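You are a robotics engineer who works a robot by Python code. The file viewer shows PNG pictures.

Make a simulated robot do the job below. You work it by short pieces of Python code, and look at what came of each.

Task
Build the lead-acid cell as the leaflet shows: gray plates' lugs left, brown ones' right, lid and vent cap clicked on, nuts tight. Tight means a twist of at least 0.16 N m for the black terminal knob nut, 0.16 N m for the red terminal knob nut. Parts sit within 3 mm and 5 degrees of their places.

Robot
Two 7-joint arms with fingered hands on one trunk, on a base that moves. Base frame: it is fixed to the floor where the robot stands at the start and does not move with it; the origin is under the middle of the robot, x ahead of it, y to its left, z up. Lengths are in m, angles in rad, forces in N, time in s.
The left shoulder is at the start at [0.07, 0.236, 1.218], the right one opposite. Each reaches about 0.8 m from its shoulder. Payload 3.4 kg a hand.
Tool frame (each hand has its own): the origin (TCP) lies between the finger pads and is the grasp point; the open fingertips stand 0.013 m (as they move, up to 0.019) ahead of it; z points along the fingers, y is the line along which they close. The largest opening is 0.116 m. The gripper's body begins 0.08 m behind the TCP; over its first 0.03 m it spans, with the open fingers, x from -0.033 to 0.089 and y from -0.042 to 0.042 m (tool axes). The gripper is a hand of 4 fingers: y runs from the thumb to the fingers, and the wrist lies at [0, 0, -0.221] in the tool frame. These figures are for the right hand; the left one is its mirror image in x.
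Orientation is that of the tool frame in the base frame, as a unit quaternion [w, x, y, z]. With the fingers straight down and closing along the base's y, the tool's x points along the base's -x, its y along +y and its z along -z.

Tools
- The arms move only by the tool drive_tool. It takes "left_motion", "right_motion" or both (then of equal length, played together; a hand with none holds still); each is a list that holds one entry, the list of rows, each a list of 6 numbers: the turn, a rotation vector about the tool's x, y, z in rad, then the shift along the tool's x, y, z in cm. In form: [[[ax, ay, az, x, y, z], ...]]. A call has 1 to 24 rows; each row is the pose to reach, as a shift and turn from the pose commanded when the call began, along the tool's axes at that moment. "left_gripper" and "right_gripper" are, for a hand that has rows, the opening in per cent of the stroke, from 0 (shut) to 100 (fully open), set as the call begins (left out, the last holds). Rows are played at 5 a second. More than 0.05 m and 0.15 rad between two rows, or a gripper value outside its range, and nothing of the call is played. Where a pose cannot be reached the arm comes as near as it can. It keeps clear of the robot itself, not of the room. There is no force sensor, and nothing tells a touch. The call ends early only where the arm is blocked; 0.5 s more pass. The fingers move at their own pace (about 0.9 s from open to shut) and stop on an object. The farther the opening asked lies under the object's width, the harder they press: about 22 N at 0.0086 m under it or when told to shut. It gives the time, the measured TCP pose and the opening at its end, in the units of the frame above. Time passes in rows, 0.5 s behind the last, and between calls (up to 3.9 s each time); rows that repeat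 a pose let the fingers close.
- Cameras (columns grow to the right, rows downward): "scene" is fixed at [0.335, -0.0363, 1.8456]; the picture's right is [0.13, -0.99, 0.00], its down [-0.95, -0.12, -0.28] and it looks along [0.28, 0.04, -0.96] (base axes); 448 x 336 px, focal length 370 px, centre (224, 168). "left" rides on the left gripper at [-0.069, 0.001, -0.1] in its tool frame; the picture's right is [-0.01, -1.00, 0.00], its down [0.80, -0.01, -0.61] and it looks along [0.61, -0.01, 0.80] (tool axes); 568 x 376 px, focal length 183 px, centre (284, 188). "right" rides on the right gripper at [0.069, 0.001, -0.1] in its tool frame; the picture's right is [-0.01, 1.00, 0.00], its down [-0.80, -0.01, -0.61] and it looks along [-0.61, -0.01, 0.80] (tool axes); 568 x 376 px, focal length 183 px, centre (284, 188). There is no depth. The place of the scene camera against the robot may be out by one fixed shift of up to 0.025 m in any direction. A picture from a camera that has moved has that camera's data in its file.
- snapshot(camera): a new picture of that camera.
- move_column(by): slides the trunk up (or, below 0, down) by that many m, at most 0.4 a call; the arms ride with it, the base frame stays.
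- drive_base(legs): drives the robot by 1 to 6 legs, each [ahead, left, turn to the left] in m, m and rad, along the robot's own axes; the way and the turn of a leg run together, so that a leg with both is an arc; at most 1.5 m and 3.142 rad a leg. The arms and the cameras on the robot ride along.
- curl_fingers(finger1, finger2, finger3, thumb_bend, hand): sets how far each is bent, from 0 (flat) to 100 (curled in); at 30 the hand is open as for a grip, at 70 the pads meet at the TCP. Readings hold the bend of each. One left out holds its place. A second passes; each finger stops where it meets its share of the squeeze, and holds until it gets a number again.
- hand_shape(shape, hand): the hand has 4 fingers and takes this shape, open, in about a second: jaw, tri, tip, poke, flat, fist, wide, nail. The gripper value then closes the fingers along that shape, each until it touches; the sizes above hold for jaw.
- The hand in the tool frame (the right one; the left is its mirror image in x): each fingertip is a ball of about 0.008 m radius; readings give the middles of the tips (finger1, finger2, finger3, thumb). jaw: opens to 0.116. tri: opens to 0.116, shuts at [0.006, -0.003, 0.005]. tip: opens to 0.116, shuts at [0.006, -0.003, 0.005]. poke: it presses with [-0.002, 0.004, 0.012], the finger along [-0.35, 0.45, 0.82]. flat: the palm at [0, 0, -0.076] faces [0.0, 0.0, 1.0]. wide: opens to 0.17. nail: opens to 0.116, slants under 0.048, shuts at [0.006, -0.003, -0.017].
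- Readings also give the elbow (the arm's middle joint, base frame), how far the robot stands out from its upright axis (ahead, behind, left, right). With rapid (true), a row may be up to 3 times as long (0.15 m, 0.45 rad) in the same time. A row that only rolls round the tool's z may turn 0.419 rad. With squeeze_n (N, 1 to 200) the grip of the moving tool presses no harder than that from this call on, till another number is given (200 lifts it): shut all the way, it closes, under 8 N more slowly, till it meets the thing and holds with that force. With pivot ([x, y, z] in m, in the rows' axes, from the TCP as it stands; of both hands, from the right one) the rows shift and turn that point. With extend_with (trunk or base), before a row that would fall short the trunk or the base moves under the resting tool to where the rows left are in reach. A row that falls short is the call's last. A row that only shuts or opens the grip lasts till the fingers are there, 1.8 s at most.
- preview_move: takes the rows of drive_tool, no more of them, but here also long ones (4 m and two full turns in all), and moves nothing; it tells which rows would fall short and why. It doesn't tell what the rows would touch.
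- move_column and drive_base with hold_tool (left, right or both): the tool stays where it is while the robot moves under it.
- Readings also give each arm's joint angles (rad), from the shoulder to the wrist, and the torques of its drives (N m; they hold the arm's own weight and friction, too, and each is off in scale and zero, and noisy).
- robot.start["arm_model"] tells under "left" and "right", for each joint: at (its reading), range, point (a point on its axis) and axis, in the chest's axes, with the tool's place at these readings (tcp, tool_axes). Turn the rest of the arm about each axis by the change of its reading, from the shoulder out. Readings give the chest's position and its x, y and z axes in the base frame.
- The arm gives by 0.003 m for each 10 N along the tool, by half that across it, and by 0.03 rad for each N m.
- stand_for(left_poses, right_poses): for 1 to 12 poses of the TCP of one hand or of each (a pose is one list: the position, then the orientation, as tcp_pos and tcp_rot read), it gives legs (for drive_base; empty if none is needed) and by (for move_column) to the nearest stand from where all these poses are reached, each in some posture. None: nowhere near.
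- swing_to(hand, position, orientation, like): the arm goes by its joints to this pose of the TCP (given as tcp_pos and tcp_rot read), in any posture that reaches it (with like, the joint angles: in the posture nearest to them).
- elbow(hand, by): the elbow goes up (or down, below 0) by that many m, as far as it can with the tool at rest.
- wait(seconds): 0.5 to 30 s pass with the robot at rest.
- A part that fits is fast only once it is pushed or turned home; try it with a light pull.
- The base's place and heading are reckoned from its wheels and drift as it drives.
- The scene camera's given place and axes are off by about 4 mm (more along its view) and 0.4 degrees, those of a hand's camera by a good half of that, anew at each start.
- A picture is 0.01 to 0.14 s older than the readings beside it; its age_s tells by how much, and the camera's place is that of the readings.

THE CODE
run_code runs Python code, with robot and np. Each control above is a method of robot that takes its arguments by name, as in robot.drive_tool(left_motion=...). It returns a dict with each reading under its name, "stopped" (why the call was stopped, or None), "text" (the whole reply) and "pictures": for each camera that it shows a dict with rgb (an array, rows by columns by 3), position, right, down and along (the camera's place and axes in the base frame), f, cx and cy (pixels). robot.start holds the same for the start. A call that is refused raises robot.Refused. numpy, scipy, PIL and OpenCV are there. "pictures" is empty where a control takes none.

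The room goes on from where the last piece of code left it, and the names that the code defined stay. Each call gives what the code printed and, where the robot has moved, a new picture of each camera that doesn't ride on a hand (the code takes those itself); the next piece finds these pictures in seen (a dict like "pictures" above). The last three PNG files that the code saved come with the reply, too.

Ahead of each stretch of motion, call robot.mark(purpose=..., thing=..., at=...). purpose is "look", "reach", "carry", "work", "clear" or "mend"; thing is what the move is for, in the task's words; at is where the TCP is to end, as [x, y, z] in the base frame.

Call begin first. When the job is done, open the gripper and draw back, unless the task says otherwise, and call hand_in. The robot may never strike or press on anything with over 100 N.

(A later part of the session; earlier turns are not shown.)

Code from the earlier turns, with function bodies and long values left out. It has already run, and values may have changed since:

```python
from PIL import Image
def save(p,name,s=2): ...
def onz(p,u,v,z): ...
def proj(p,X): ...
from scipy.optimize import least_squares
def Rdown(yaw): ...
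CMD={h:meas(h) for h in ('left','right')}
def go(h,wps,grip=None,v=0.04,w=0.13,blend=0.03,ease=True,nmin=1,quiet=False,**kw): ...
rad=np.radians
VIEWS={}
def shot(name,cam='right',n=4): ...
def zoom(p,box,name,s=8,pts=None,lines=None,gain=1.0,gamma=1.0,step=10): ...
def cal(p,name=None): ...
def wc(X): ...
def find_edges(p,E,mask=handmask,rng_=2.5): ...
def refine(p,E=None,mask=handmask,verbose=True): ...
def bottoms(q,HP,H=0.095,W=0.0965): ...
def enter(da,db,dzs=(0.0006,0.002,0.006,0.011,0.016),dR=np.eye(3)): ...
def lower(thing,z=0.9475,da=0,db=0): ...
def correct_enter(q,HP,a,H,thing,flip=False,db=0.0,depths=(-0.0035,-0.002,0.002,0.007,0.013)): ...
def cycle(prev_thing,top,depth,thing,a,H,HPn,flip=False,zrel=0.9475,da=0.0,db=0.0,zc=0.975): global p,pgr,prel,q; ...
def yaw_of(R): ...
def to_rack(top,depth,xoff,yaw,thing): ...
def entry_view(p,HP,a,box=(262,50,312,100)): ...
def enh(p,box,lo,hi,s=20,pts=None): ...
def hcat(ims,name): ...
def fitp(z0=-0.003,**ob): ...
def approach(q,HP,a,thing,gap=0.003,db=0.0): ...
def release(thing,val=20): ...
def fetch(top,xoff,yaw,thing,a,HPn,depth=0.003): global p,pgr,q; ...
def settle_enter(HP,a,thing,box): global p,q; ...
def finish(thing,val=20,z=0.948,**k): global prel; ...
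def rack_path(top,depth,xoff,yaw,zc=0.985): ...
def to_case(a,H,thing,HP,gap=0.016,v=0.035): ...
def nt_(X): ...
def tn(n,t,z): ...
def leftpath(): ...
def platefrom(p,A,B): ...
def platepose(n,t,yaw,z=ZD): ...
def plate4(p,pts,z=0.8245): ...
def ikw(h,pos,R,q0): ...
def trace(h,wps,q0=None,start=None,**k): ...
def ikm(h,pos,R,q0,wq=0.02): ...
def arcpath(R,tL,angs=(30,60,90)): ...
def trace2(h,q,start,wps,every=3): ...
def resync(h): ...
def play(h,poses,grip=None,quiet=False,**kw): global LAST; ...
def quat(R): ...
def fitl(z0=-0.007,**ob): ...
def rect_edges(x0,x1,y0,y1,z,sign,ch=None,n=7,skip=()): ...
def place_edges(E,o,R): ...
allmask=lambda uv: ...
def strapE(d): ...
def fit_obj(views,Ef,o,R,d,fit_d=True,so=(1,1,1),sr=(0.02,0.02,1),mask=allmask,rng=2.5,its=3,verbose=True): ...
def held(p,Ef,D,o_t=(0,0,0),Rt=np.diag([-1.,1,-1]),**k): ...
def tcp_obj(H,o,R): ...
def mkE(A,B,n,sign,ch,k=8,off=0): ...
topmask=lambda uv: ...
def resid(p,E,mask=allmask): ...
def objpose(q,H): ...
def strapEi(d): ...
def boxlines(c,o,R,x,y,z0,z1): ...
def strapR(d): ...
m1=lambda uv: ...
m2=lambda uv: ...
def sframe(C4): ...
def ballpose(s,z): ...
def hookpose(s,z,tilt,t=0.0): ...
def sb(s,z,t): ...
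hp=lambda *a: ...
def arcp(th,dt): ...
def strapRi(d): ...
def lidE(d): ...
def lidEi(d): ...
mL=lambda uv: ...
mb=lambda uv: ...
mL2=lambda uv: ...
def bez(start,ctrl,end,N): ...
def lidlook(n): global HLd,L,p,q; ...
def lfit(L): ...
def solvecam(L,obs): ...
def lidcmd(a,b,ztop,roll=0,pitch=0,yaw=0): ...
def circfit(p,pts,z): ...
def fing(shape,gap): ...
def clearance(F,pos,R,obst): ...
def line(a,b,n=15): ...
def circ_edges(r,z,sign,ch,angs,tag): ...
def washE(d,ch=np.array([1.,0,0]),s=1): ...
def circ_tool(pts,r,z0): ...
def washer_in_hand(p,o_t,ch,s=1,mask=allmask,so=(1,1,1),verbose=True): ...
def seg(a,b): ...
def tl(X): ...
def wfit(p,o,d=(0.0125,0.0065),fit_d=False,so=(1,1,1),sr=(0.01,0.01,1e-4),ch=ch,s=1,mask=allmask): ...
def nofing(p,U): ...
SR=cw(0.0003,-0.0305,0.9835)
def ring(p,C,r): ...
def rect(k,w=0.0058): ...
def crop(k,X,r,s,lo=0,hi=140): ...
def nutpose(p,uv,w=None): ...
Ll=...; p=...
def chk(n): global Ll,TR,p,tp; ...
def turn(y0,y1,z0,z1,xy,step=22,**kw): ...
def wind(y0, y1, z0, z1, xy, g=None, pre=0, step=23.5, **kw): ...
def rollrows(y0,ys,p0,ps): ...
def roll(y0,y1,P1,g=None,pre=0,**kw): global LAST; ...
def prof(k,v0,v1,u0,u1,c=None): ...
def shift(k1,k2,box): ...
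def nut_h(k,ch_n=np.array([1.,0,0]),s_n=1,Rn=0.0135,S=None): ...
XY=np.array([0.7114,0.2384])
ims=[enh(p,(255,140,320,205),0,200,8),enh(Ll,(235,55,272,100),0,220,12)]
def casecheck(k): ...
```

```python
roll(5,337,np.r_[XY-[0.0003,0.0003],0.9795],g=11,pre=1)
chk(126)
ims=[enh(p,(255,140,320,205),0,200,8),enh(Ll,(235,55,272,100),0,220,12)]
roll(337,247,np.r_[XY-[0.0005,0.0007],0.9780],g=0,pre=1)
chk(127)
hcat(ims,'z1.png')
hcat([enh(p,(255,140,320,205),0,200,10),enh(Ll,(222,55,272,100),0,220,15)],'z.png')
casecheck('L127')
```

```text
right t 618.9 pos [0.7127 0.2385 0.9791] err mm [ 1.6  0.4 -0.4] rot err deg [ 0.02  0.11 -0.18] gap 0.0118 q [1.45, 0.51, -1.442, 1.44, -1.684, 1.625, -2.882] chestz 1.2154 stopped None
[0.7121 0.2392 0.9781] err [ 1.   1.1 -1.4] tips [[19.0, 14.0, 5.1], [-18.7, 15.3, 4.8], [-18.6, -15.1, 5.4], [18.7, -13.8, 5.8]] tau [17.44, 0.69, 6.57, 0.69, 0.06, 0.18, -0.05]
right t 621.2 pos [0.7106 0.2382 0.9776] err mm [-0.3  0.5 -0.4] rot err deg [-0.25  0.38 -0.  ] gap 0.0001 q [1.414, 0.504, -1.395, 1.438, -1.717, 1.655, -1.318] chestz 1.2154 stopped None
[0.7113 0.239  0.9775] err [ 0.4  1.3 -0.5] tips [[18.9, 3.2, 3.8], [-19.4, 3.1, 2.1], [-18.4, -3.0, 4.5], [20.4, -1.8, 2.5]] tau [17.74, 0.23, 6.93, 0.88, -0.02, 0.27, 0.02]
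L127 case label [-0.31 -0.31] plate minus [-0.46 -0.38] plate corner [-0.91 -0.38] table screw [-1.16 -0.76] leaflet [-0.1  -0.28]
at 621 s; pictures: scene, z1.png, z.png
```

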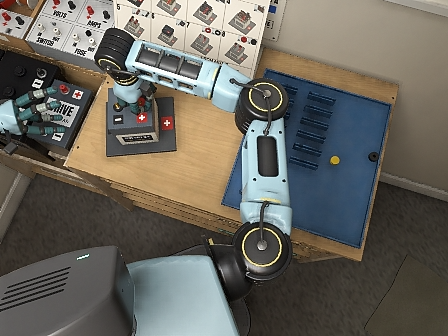

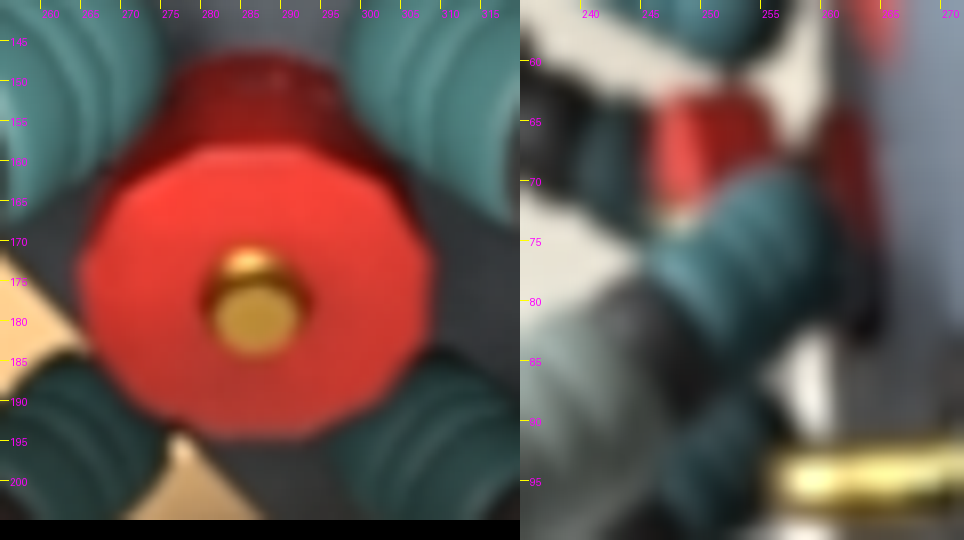

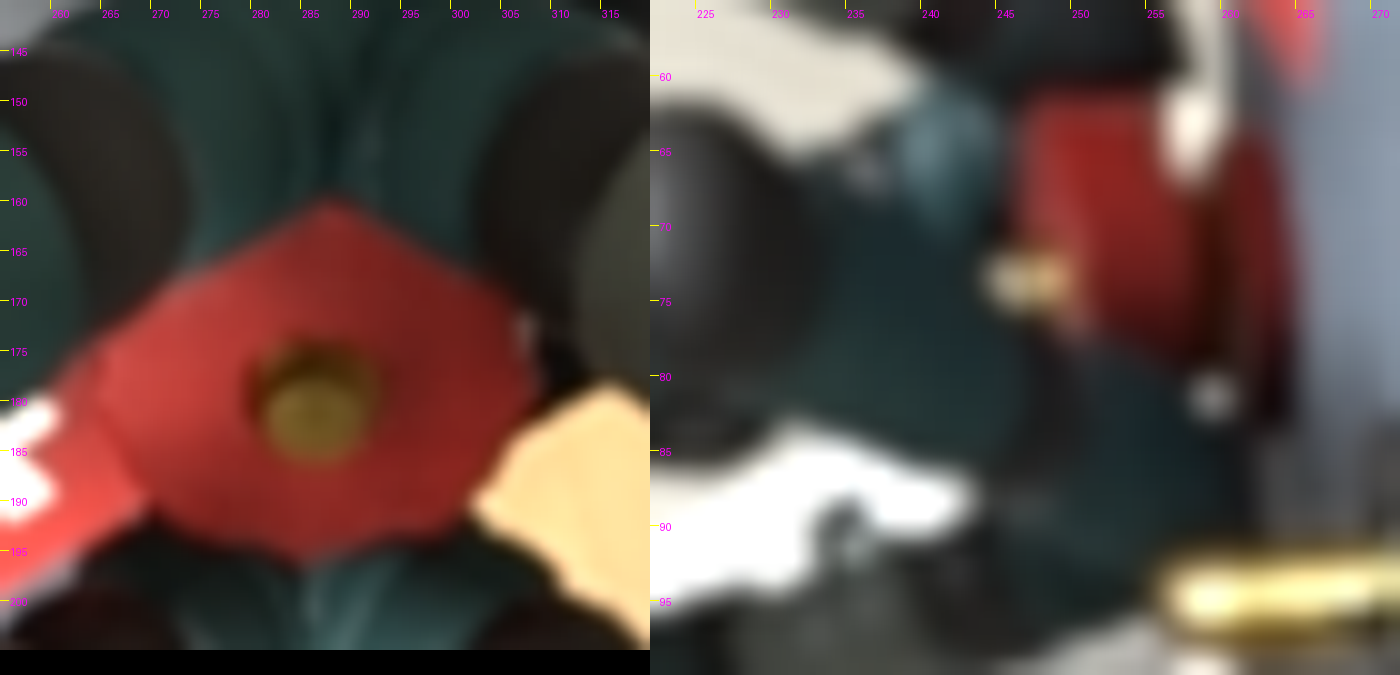

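```python
roll(247,172,np.r_[XY-[0.0003,0.0005],0.9776])
chk(128);casecheck('L128')
hcat([enh(VIEWS['R127'],(258,150,318,205),0,200,9),enh(p,(258,150,318,205),0,200,9),enh(Ll,(238,55,272,100),0,220,11)],'z.png')
```

```text
right t 622.7 pos [0.7105 0.2386 0.9772] err mm [-0.6  0.7 -0.4] rot err deg [0.02 0.34 0.09] gap 0.0001 q [1.375, 0.499, -1.342, 1.438, -1.756, 1.677, -0.016] chestz 1.2155 stopped None
[0.7117 0.2394 0.9773] err [ 0.6  1.5 -0.3] tips [[18.9, 3.2, 3.8], [-19.1, 2.3, 2.5], [-18.6, -3.5, 3.4], [20.4, -1.8, 2.5]] tau [16.74, 0.16, 6.11, 1.02, -0.01, 0.14, 0.07]
L128 case label [-0.38 -0.05] plate minus [-0.48 -0.23] plate corner [-1.1  -0.01] table screw [-1.5  -0.48] leaflet [-0.03 -0.21]
at 623 s; pictures: scene, z.png
```

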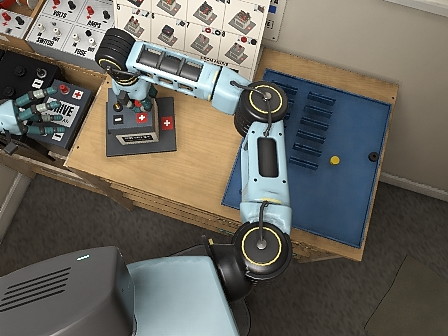

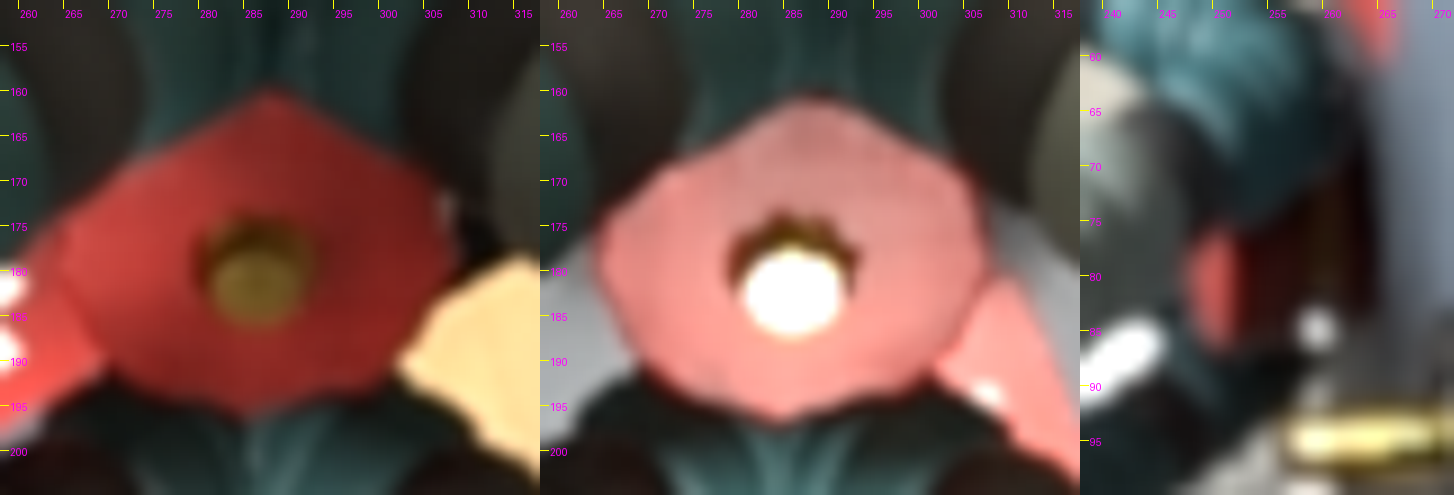

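```python
roll(172,127,np.r_[XY-[0.0003,0.0005],0.9774])
chk(129);casecheck('L129')
hcat([enh(VIEWS['R128'],(258,150,318,205),0,200,9),enh(p,(258,150,318,205),0,200,9),enh(Ll,(238,55,272,100),0,220,11)],'z.png')
```

```text
right t 624.0 pos [0.7116 0.2382 0.9775] err mm [0.5 0.3 0.1] rot err deg [-0.1   0.31  0.02] gap 0.0001 q [1.33, 0.487, -1.279, 1.438, -1.803, 1.714, 0.759] chestz 1.2161 stopped None
[0.712  0.2386 0.9769] err [ 0.9  0.7 -0.5] tips [[18.4, 3.7, 4.1], [-18.6, 3.4, 1.7], [-18.6, -2.7, 4.2], [19.7, -3.5, 2.2]] tau [17.71, 0.99, 6.54, 0.5, -0.88, -0.02, 0.08]
L129 case label [-0.52  0.1 ] plate minus [-0.63 -0.13] plate corner [-1.39  0.3 ] table screw [-1.99 -0.3 ] leaflet [-0.04 -0.26]
at 624 s; pictures: scene, z.png
```

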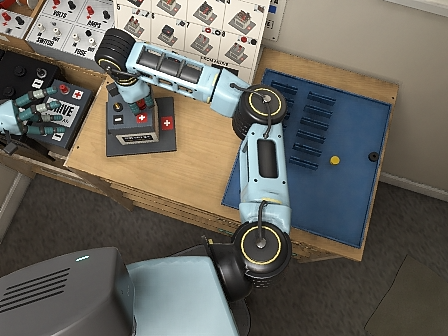

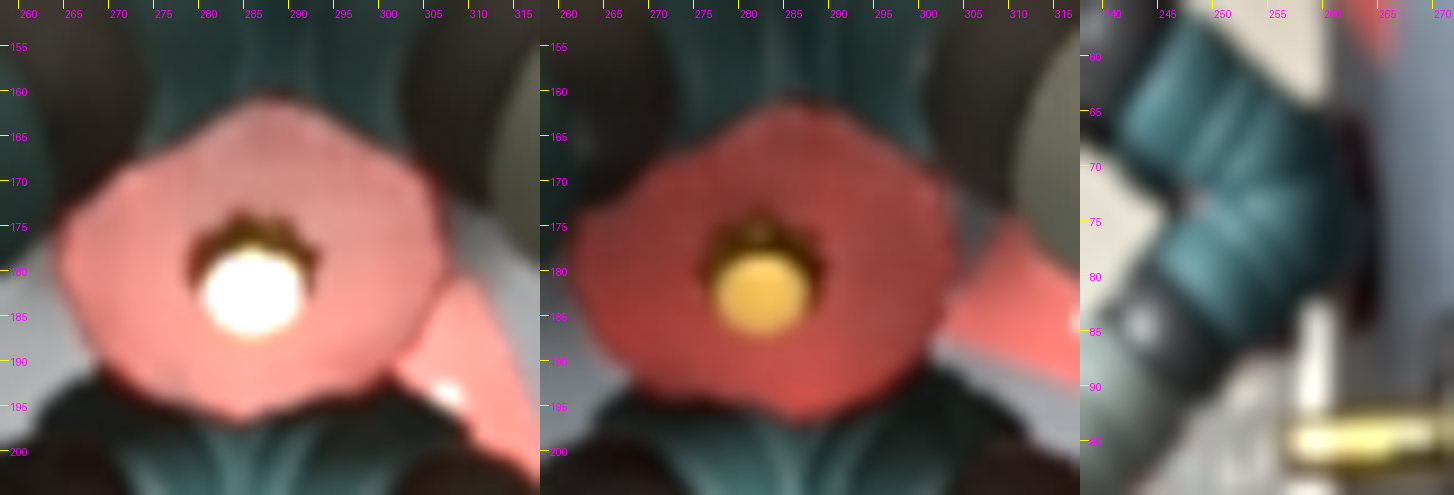

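```python
for i in range(6):
    r=robot.snapshot(camera='right');print(r.get('time_s'),r.get('right_joint torques'))
p=cal(shot('R130','right',12));tp,TR=p['te'];Ll=cal(shot('L130','left',12))
hcat([enh(p,(245,130,325,215),0,200,9),enh(Ll,(225,40,300,125),0,220,9)],'z.png')
save(p,'r.png',2)
```

```text
None None
None None
None None
None None
None None
None None
at 624 s; pictures: z.png, r.png
```

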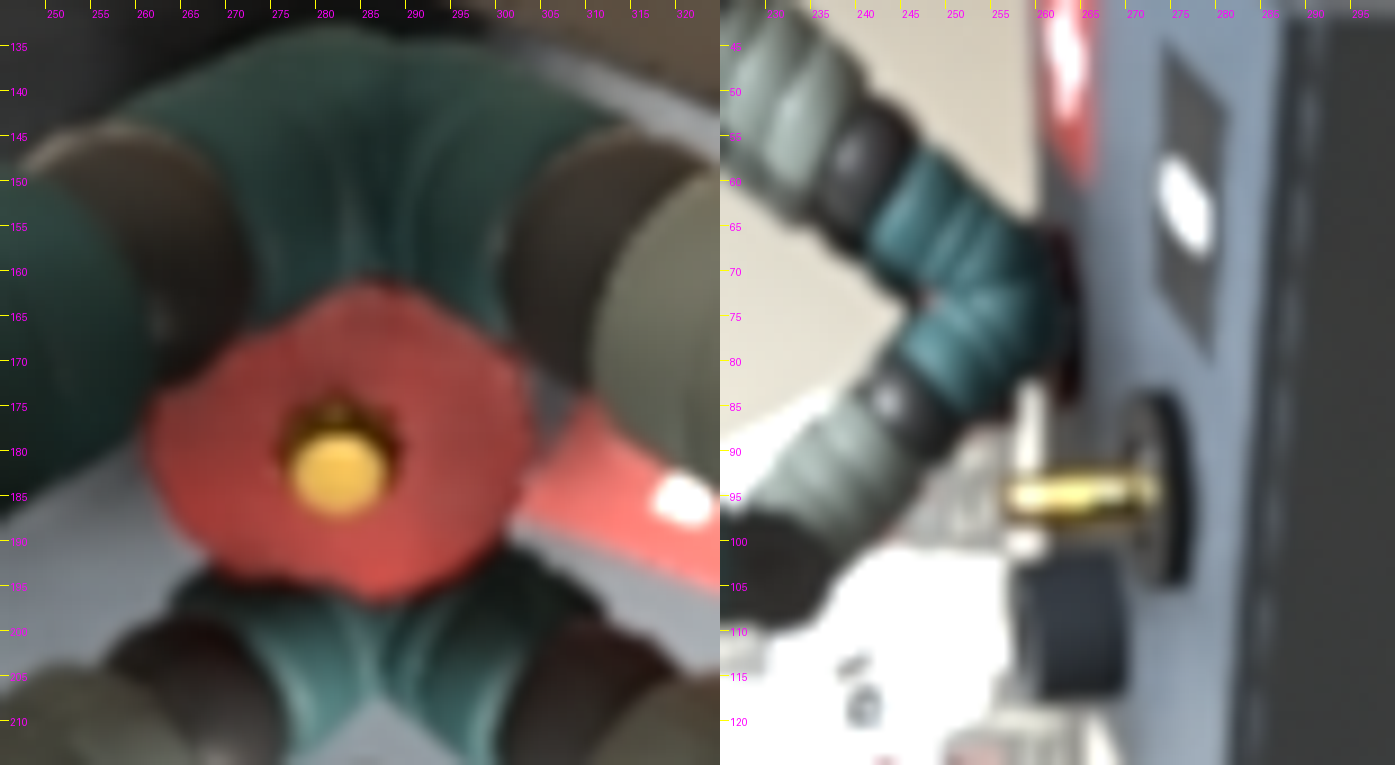

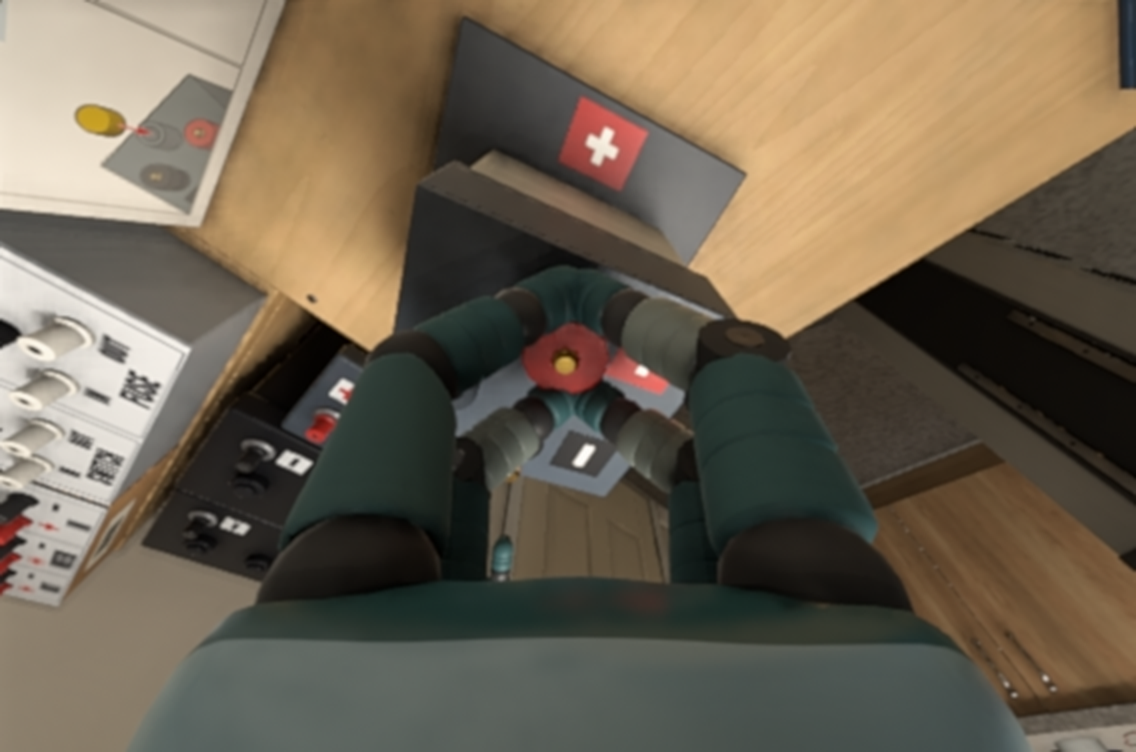

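```python
print('stud now',wc(onz(p,282.6,182.6,0.9835)))
roll(127,217,np.r_[XY-[0.0,0.0002],0.9790],g=13,pre=1)
chk(131);casecheck('L131')
hcat([enh(p,(250,135,325,210),0,200,9),enh(Ll,(225,40,300,125),0,220,9)],'z.png')
```

```text
stud now [ 0.0025 -0.0301  0.9835]
right t 626.4 pos [0.7114 0.2377 0.9777] err mm [ 0.  -0.5 -1.3] rot err deg [-0.36  0.36 -0.38] gap 0.0141 q [1.391, 0.497, -1.361, 1.435, -1.745, 1.676, -0.792] chestz 1.2161 stopped None
[0.7121 0.2389 0.9779] err [ 0.7  0.7 -1.1] tips [[18.8, 15.9, 4.4], [-19.1, 15.3, 5.2], [-18.6, -14.1, 5.6], [18.7, -16.1, 4.7]] tau [17.65, 1.0, 6.21, 1.39, -0.04, 0.09, -0.05]
L131 case label [-0.32 -0.16] plate minus [-0.44 -0.32] plate corner [-1.   -0.21] table screw [-1.31 -0.54] leaflet [-0.08 -0.22]
at 626 s; pictures: scene, z.png
```

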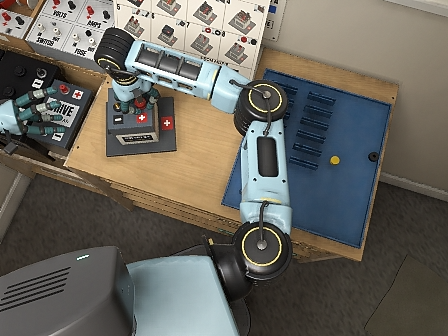

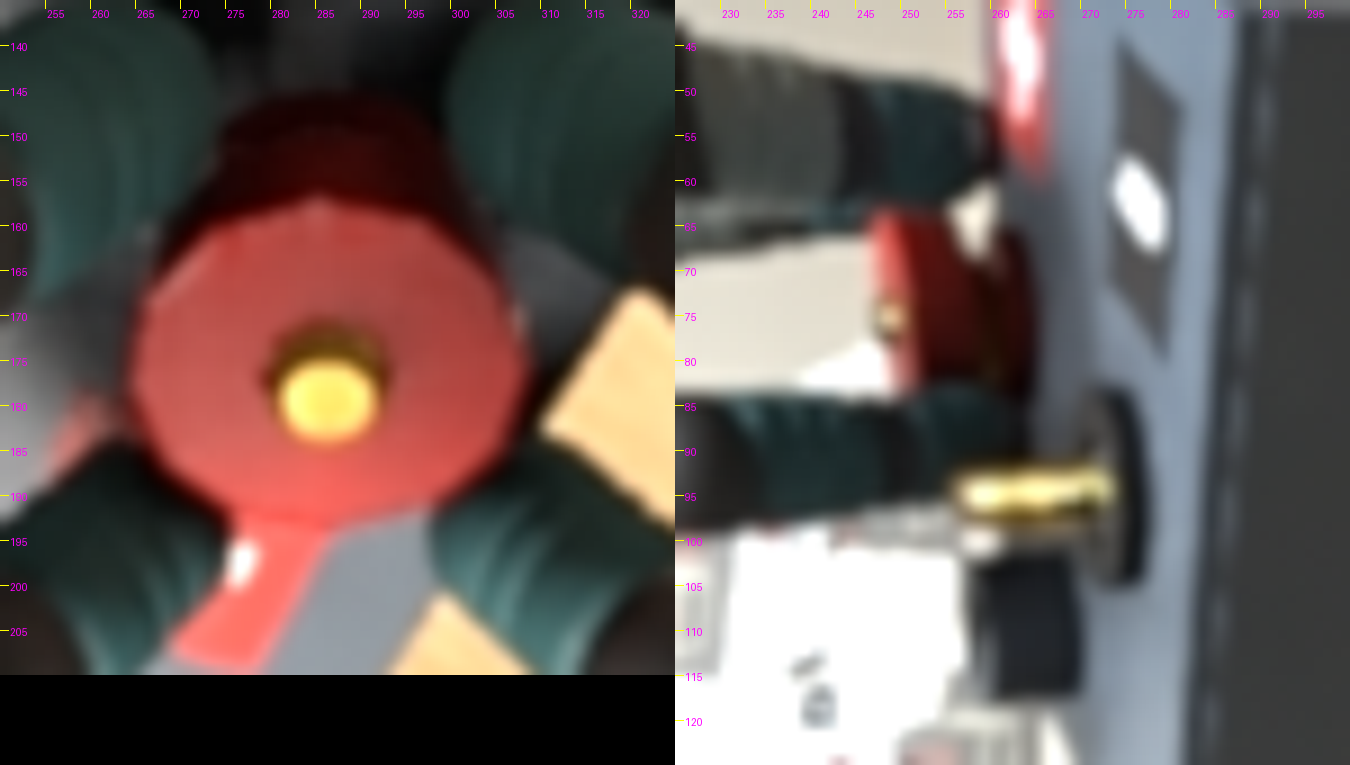

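```python
print('stud now',wc(onz(p,286.4,179.5,0.9835)),tl(onz(p,286.4,179.5,0.9835)))
LAST=robot.curl_fingers(finger1=72,finger2=72,finger3=72,thumb_bend=72,hand='right')
chk(132);print(LAST['right_bend'])
hcat([enh(p,(250,135,325,210),0,200,9),enh(Ll,(225,40,300,125),0,220,9)],'z.png')
```

```text
stud now [ 0.0011 -0.0296  0.9835] [ 1.7 -0.8 -5.6]
[0.7122 0.2391 0.9777] err [ 0.8  0.9 -1.3] tips [[18.8, 7.9, 3.9], [-18.8, 6.5, 3.0], [-18.5, -8.0, 4.4], [19.2, -5.9, 2.9]] tau [17.47, 0.39, 6.32, 0.82, 0.0, 0.24, -0.06]
[70.0, 71.0, 70.0, 72.0]
at 628 s; pictures: scene, z.png
```

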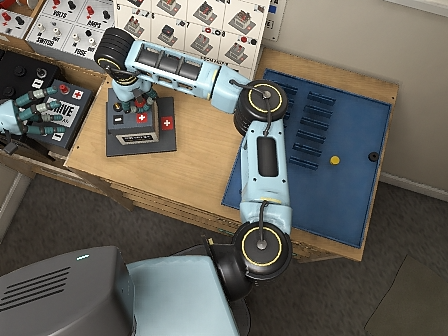

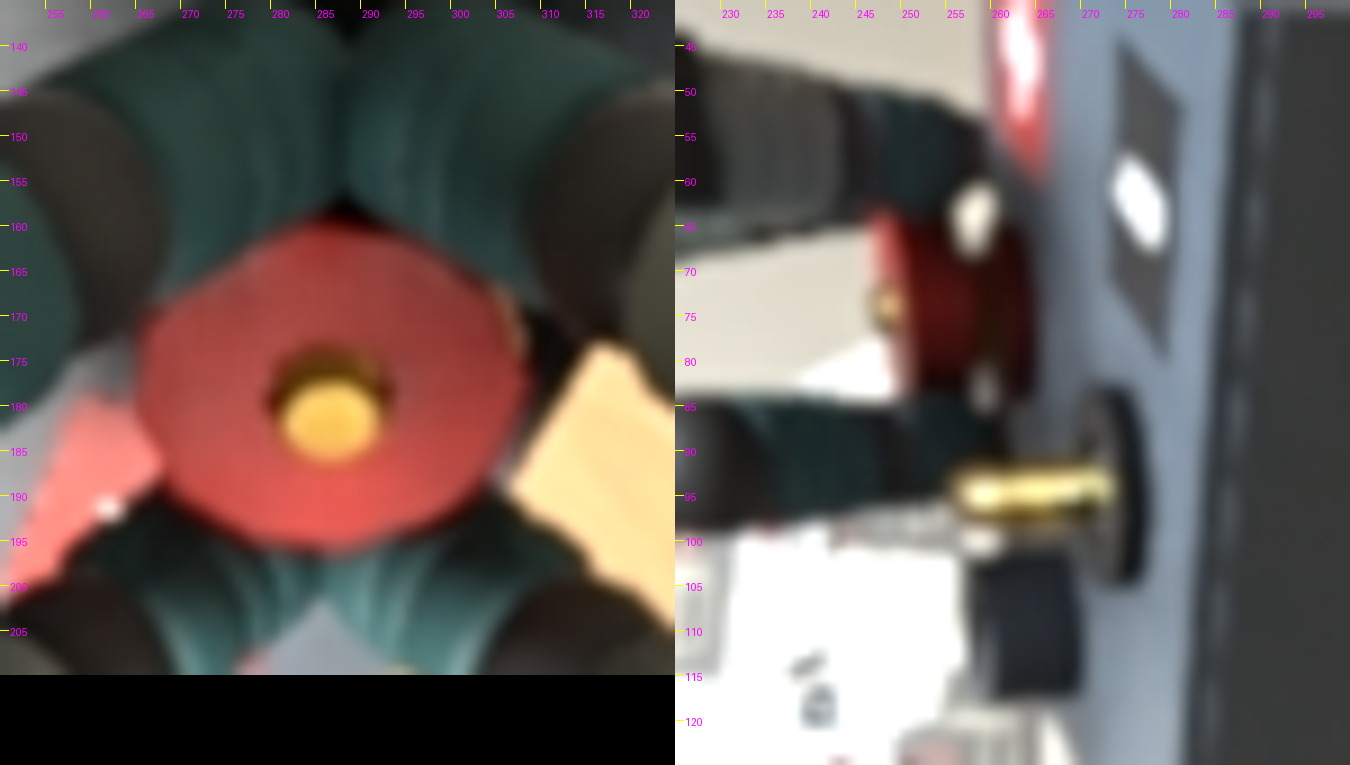

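```python
def nut_ang(k,z=0.9797,ch=np.array([1.,-0.5,-0.5]),c=None):
    return None
roll(217,197,CMD['right'][0])
chk(133);print(LAST['right_bend'])
hcat([enh(VIEWS['R132'],(258,150,318,205),0,200,9),enh(p,(258,150,318,205),0,200,9),enh(Ll,(238,55,272,100),0,220,11)],'z.png')
```

```text
right t 629.0 pos [0.7119 0.2378 0.9773] err mm [ 0.5 -0.4 -1.7] rot err deg [-0.41  0.4  -0.2 ] gap 0.0 q [1.381, 0.494, -1.347, 1.431, -1.754, 1.682, -0.45] chestz 1.2161 stopped None
[0.7123 0.2388 0.9776] err [ 0.9  0.6 -1.4] tips [[19.6, 1.9, 2.5], [-19.4, 3.9, 3.3], [-18.7, -8.6, 3.1], [19.1, -8.1, 2.8]] tau [19.2, 0.07, 6.84, 1.42, 0.13, 0.12, -0.05]
[73.0, 72.0, 71.0, 68.0]
at 629 s; pictures: scene, z.png
```

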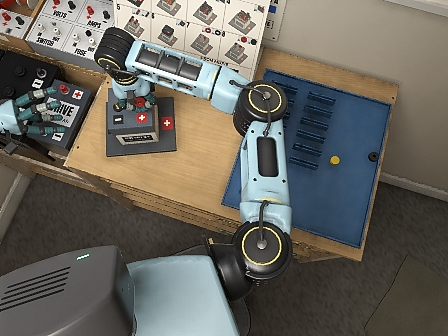

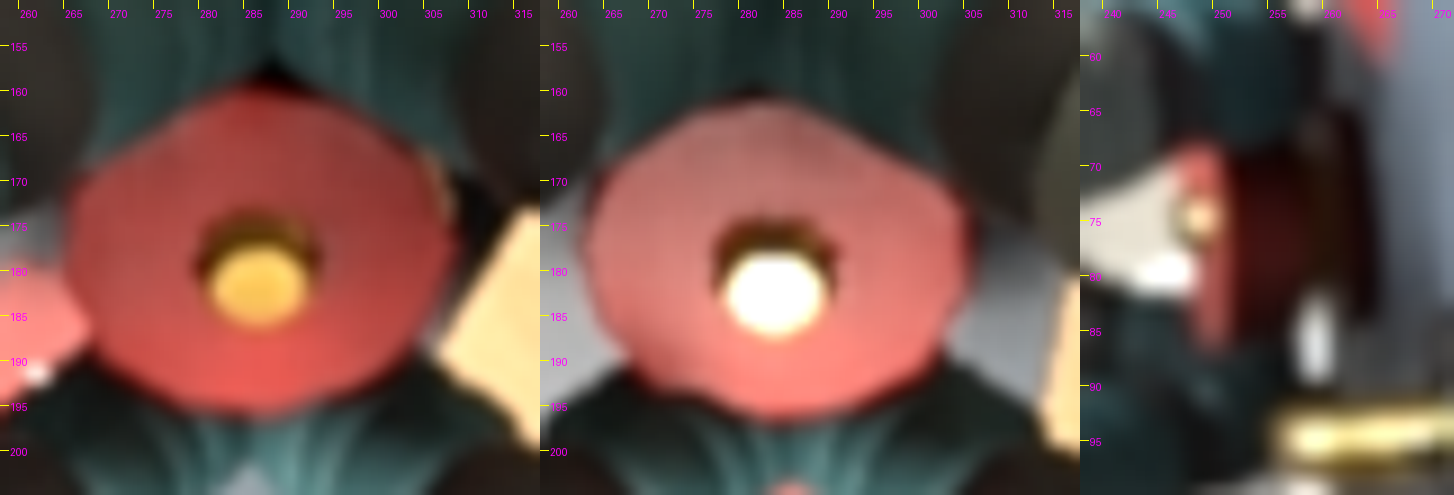

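```python
roll(197,152,CMD['right'][0]-[0,0,0.0015])
chk(134);print(LAST['right_bend'])
hcat([enh(VIEWS['R133'],(258,150,318,205),0,200,9),enh(p,(258,150,318,205),0,200,9),enh(Ll,(238,55,272,100),0,220,11)],'z.png')
```

```text
right t 630.3 pos [0.7103 0.238  0.9768] err mm [-1.1 -0.2 -0.7] rot err deg [ 0.06  0.22 -0.02] gap 0.0 q [1.353, 0.496, -1.312, 1.44, -1.782, 1.696, 0.33] chestz 1.2161 stopped None
[0.7118 0.2382 0.9767] err [ 0.4  0.  -0.8] tips [[19.6, 3.8, 3.0], [-18.6, 7.4, 3.2], [-18.4, -6.9, 3.9], [19.6, -8.7, 2.9]] tau [16.89, 1.2, 6.48, 0.55, -0.44, 0.3, 0.02]
[72.0, 71.0, 71.0, 67.0]
at 630 s; pictures: scene, z.png
```

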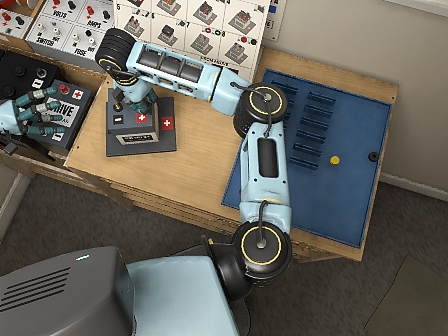

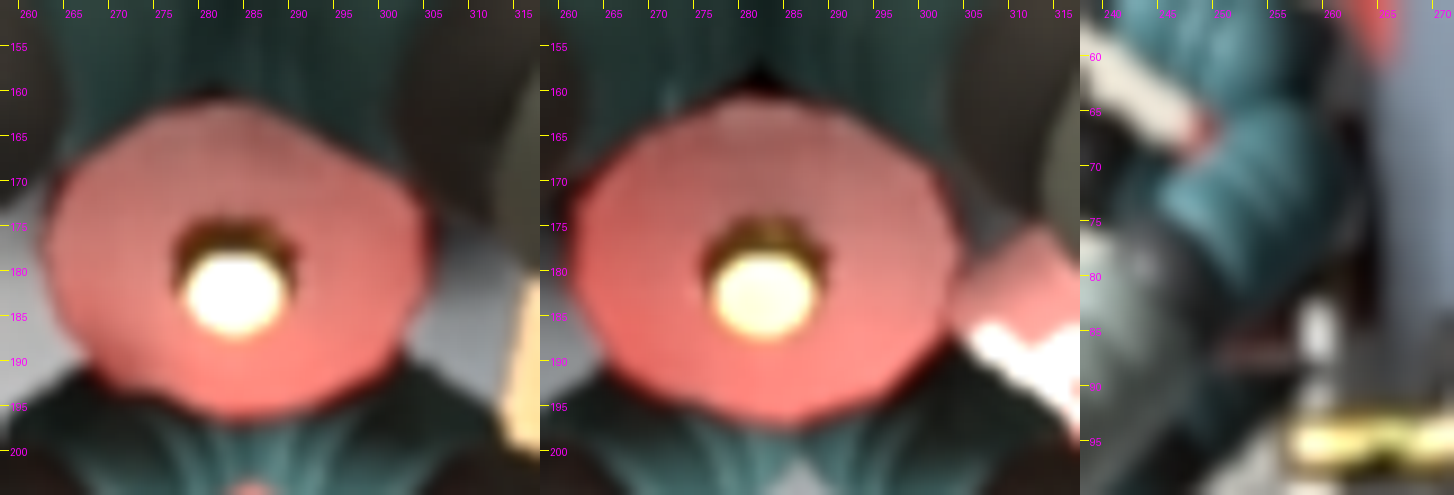

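```python
from scipy.ndimage import map_coordinates
def nutfit(k,z=0.9797,c0=None,angs=None,ch=None,show=False,Rn=0.0136):
    q=cal(VIEWS[k]);tp_,TR_=q['te'];im=np.array(q['rgb'],float)
    c=onz(q,*c0,z);yaw=yaw_of(TR_)
    angs=np.r_[np.arange(50,131,3),np.arange(230,311,3)] if angs is None else angs
    pts=[];W=[]
    for a in angs:
        d=TR_@[np.cos(rad(a)),np.sin(rad(a)),0];d[2]=0;rs=np.linspace(0.0115,0.0156,42)
        U=np.array([proj(q,c+d*r) for r in rs])
        V=np.stack([map_coordinates(im[:,:,j],[U[:,1]-0.5,U[:,0]-0.5],order=3) for j in range(3)],1)
        g=np.linalg.norm(np.gradient(V,axis=0),axis=1);i=int(np.argmax(g[3:-3]))+3
        w=np.maximum(g[max(i-6,0):i+7]-0.5*g[i],0);r=(rs[max(i-6,0):i+7]*w).sum()/w.sum()
        pts.append(c+d*r);W.append(g[i])
    P=np.array(pts)[:,:2];best=[]
    def f(x):
        D=P-x[:2];th=np.arctan2(D[:,1],D[:,0])-x[3];th=(th%(np.pi/6))-np.pi/12
        return (np.linalg.norm(D,axis=1)*np.cos(th)-x[2])*1e3
    for ph in np.arange(0,30,3):
        s=least_squares(f,[c[0],c[1],0.0132,rad(ph)],x_scale=[1e-3,1e-3,1e-3,0.1],loss='cauchy',f_scale=0.12);best.append((s.cost,s.x))
    best.sort(key=lambda t:t[0]);x=best[0][1]
    ph=np.degrees(x[3])%30
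    print(k,'yaw %.1f'%(np.degrees(yaw)%360),'world phase %.1f'%ph,'in hand %.1f'%((ph-np.degrees(yaw))%30),'R %.2f'%(x[2]*1e3),'c',np.round(wc(np.r_[x[:2],z])[:2]*1e3,1),'cost %.2f'%best[0][0])
    if show:
        Rc=x[2]/np.cos(np.pi/12);L=[proj(q,np.r_[x[:2]+Rc*np.array([np.cos(x[3]+i*np.pi/6),np.sin(x[3]+i*np.pi/6)]),z]) for i in range(13)]
        zoom(q,(255,150,318,205),'_t.png',8,gain=1.5,step=5,lines=[L],pts=None);return Image.open('_t.png').copy()
ims=[nutfit(k,c0=c,show=True) for k,c in (('R126',(286.8,177)),('R127',(286.3,179)),('R128',(286,179.3)),('R130',(282.7,179.5)),('R131',(286.3,176.4)),('R132',(286.4,178.8)),('R133',(283.8,179.3)),('R134',(282.8,179.5)))]
import os;os.remove('_t.png')
hcat(ims[:4],'z1.png');hcat(ims[4:],'z2.png')
```

```text
R126 yaw 336.8 world phase 21.8 in hand 15.0 R 13.94 c [ -0.5 -30.9] cost 0.24
R127 yaw 246.9 world phase 16.2 in hand 9.2 R 14.01 c [ -2.1 -31.6] cost 0.86
R128 yaw 172.0 world phase 19.2 in hand 27.2 R 13.56 c [ -1.9 -28.9] cost 0.63
R130 yaw 127.0 world phase 6.4 in hand 29.3 R 13.58 c [  1.9 -29.2] cost 0.70
R131 yaw 216.6 world phase 7.7 in hand 1.0 R 13.64 c [  0.3 -30. ] cost 0.36
R132 yaw 216.4 world phase 10.9 in hand 4.5 R 14.20 c [ -1.  -31.2] cost 0.66
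R133 yaw 196.8 world phase 7.2 in hand 20.4 R 13.49 c [ -1.4 -29. ] cost 0.48
R134 yaw 152.0 world phase 8.2 in hand 6.2 R 13.30 c [  1.1 -29.2] cost 0.40
at 630 s; pictures: none, as the robot has not moved
```

```python
hcat(ims[:4],'z1.png');hcat(ims[4:],'z2.png')
print(os.listdir('.'))
```

```text
['now.json', '.link', 'r.png', '.new', 'a.png', '.mark', 'c.png', 's.png', 'scene.png', '.shown', 'z3.png', 'z1.png', 'l.png', 'z.png', 'e.png', 'printed.txt', 'left.png', 'pics', 'z2.png', 'b.png', 'right.png']
at 630 s; pictures: none, as the robot has not moved
```

```python
o=Image.new('RGB',(ims[0].width*3,ims[0].height*3))
for i,im in enumerate(ims):o.paste(im,((i%3)*im.width,(i//3)*im.height))
o.save('fit1.png')
```

```text
at 630 s; pictures: fit1.png
```

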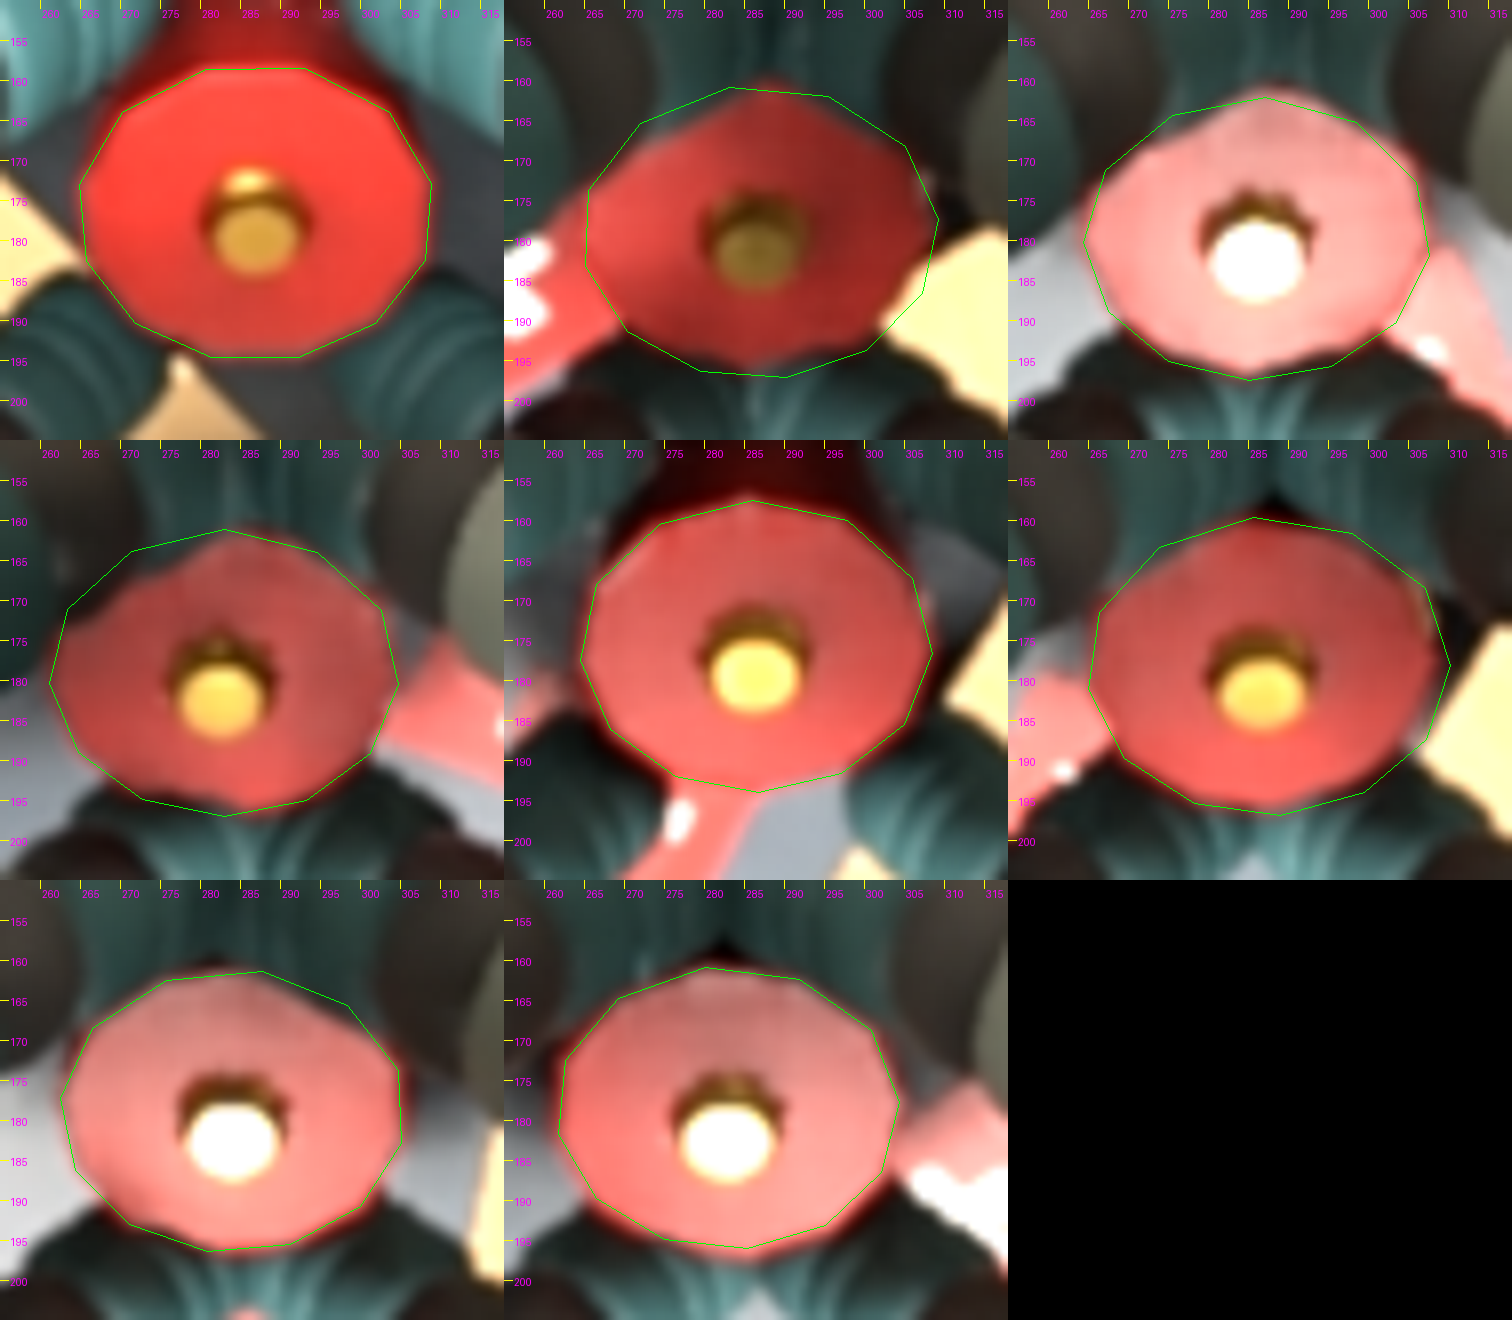

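```python
P1=np.array([0.7116,0.2394,0.9762])
go('right',[(P1,Rdown(rad(152)))],grip=0,nmin=3)
chk(135);nutfit('R135',c0=tuple(proj(p,np.r_[SR[:2],0.9797])))
roll(152,140,P1)
chk(136)
ims=[nutfit(k,c0=tuple(proj(cal(VIEWS[k]),np.r_[SR[:2],0.9797])),show=True) for k in ('R135','R136')];os.remove('_t.png')
hcat(ims+[enh(Ll,(238,55,272,100),0,220,10)],'fit2.png')
```

```text
right t 631.3 pos [0.7108 0.24   0.9774] err mm [-0.8  0.6  1.2] rot err deg [-0.06  0.25 -0.02] gap 0.0 q [1.353, 0.489, -1.312, 1.433, -1.784, 1.696, 0.33] chestz 1.2161 stopped None
[0.7122 0.2396 0.9767] err [0.6 0.2 0.5] tips [[19.0, 2.5, 3.8], [-19.5, 4.1, 4.2], [-19.1, -2.1, 3.0], [19.9, -3.7, 3.3]] tau [17.37, 0.18, 6.34, 1.25, 0.0, 0.19, -0.02]
R135 yaw 151.9 world phase 2.5 in hand 0.6 R 13.56 c [ -0.2 -28.9] cost 0.48
right t 633.0 pos [0.711  0.2402 0.977 ] err mm [-0.6  0.8  0.8] rot err deg [-0.28  0.23  0.01] gap 0.0 q [1.346, 0.483, -1.304, 1.428, -1.791, 1.702, 0.536] chestz 1.2161 stopped None
[0.7118 0.2404 0.9763] err [0.2 1.  0.1] tips [[18.6, 2.5, 4.1], [-18.4, 5.8, 4.8], [-18.6, -0.4, 2.4], [19.3, -4.1, 3.8]] tau [16.67, 0.34, 5.7, 0.94, -0.05, 0.19, 0.07]
R135 yaw 151.9 world phase 2.5 in hand 0.6 R 13.56 c [ -0.2 -28.9] cost 0.48
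R136 yaw 139.9 world phase 9.7 in hand 19.8 R 13.65 c [ -0.5 -28.5] cost 0.68
at 633 s; pictures: scene, fit2.png
```

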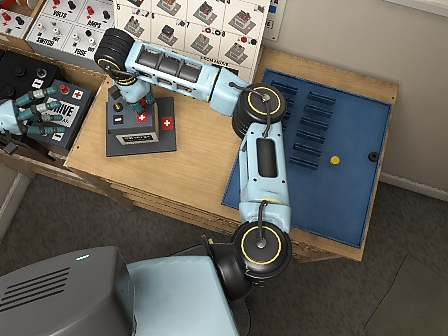

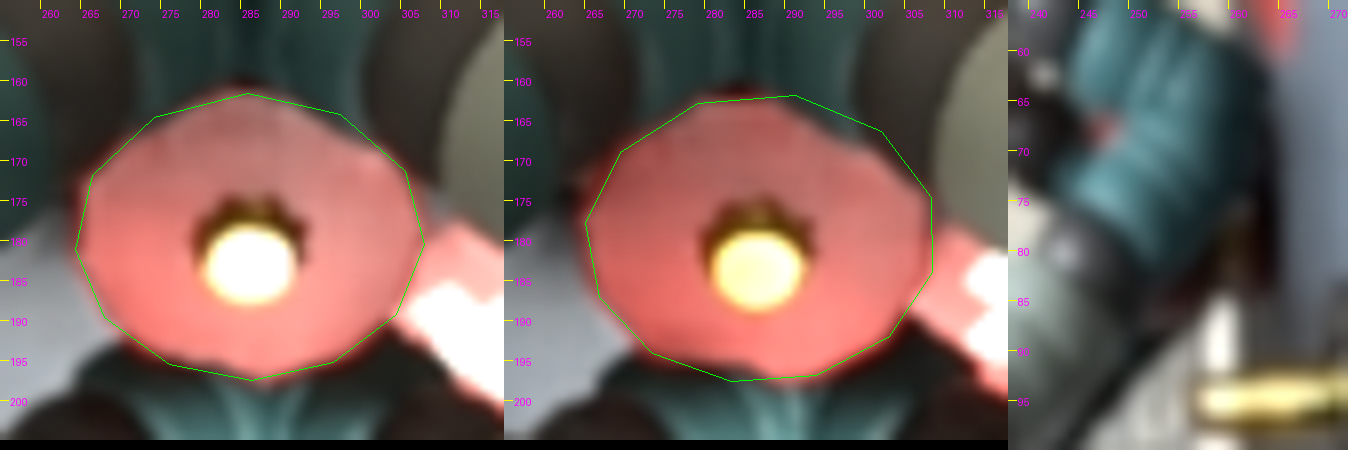

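```python
out=[]
y=140
for n in (137,138):
    roll(y,y-12,P1);y-=12
    chk(n)
o=hcat([enh(VIEWS['R%d'%n],(260,152,315,202),0,200,7) for n in (135,136,137,138)],'fit3.png')
```

```text
right t 634.0 pos [0.7117 0.2399 0.9751] err mm [ 0.1  0.5 -1.1] rot err deg [-0.2  -0.16  0.41] gap 0.0 q [1.339, 0.483, -1.295, 1.433, -1.805, 1.707, 0.742] chestz 1.2161 stopped None
[0.7123 0.2404 0.9754] err [ 0.7  1.  -0.8] tips [[18.6, 2.5, 4.1], [-19.5, 7.2, 4.9], [-18.5, 2.4, 0.8], [19.3, -4.1, 3.8]] tau [18.34, 0.66, 6.57, 1.94, -0.06, 0.04, 0.14]
right t 634.9 pos [0.7121 0.2398 0.9749] err mm [ 0.5  0.4 -1.3] rot err deg [-0.45  0.15  0.24] gap 0.0 q [1.33, 0.48, -1.283, 1.428, -1.81, 1.716, 0.948] chestz 1.2161 stopped None
[0.7127 0.2399 0.975 ] err [ 1.1  0.5 -1.2] tips [[19.1, 0.7, 4.1], [-19.5, 7.2, 4.9], [-18.5, 2.4, 0.8], [19.3, -4.1, 3.8]] tau [17.42, -0.18, 6.73, 1.66, 0.1, -0.04, 0.16]
at 635 s; pictures: scene, fit3.png
```

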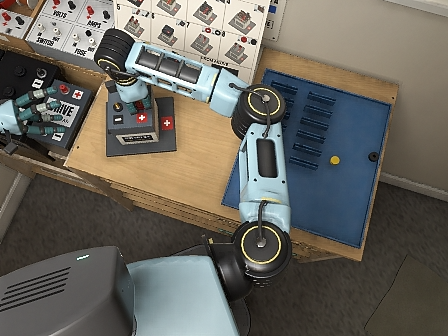

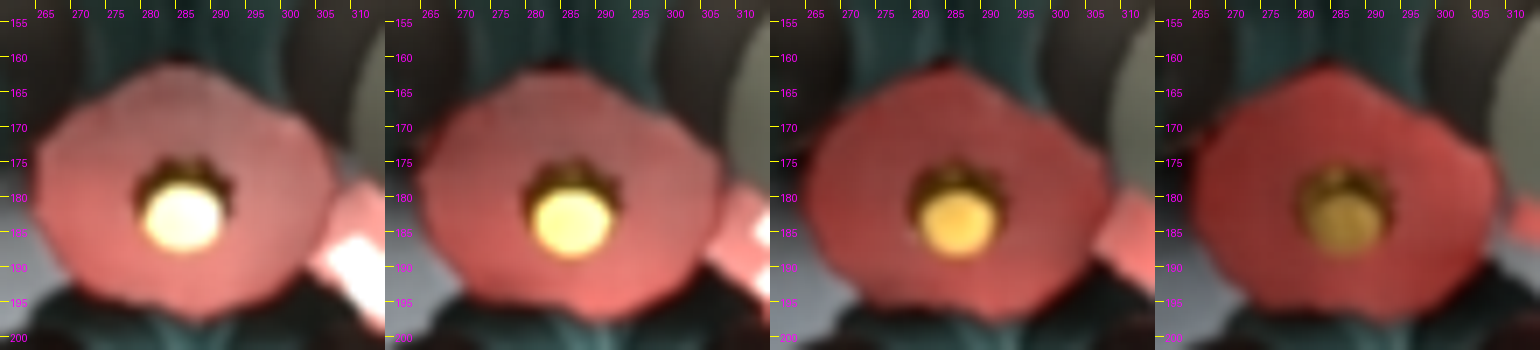

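```python
for n in (139,140):
    roll(y,y-14,P1);y-=14
    chk(n)
casecheck('L140')
o=hcat([enh(VIEWS['R%d'%n],(260,152,315,202),0,200,9) for n in (138,139,140)],'fit4.png')
```

```text
right t 635.9 pos [0.7114 0.2401 0.9749] err mm [-0.2  0.7 -1.3] rot err deg [-0.11  0.23 -0.07] gap 0.0 q [1.319, 0.476, -1.267, 1.426, -1.819, 1.719, 1.192] chestz 1.216 stopped None
[0.7121 0.2394 0.9747] err [ 0.5  0.  -1.5] tips [[19.1, 0.7, 4.1], [-19.5, 7.2, 4.9], [-19.4, 2.9, 0.9], [19.6, -5.0, 4.0]] tau [18.37, 0.2, 6.3, 1.1, -0.65, -0.35, 0.12]
right t 636.8 pos [0.7113 0.2404 0.9749] err mm [-0.3  1.  -1.3] rot err deg [-0.32  0.33  0.22] gap 0.0 q [1.311, 0.475, -1.255, 1.428, -1.829, 1.73, 1.431] chestz 1.2159 stopped None
[0.7114 0.2399 0.9752] err [-0.2  0.5 -1. ] tips [[19.6, 1.4, 3.1], [-19.5, 7.2, 4.9], [-19.4, 2.9, 0.9], [19.6, -5.0, 4.0]] tau [16.58, 0.63, 6.09, 0.88, -0.46, 0.17, 0.15]
L140 case label [-0.42  0.03] plate minus [-0.56 -0.25] plate corner [-1.27  0.08] table screw [-1.83 -0.42] leaflet [-0.01 -0.3 ]
at 637 s; pictures: scene, fit4.png
```

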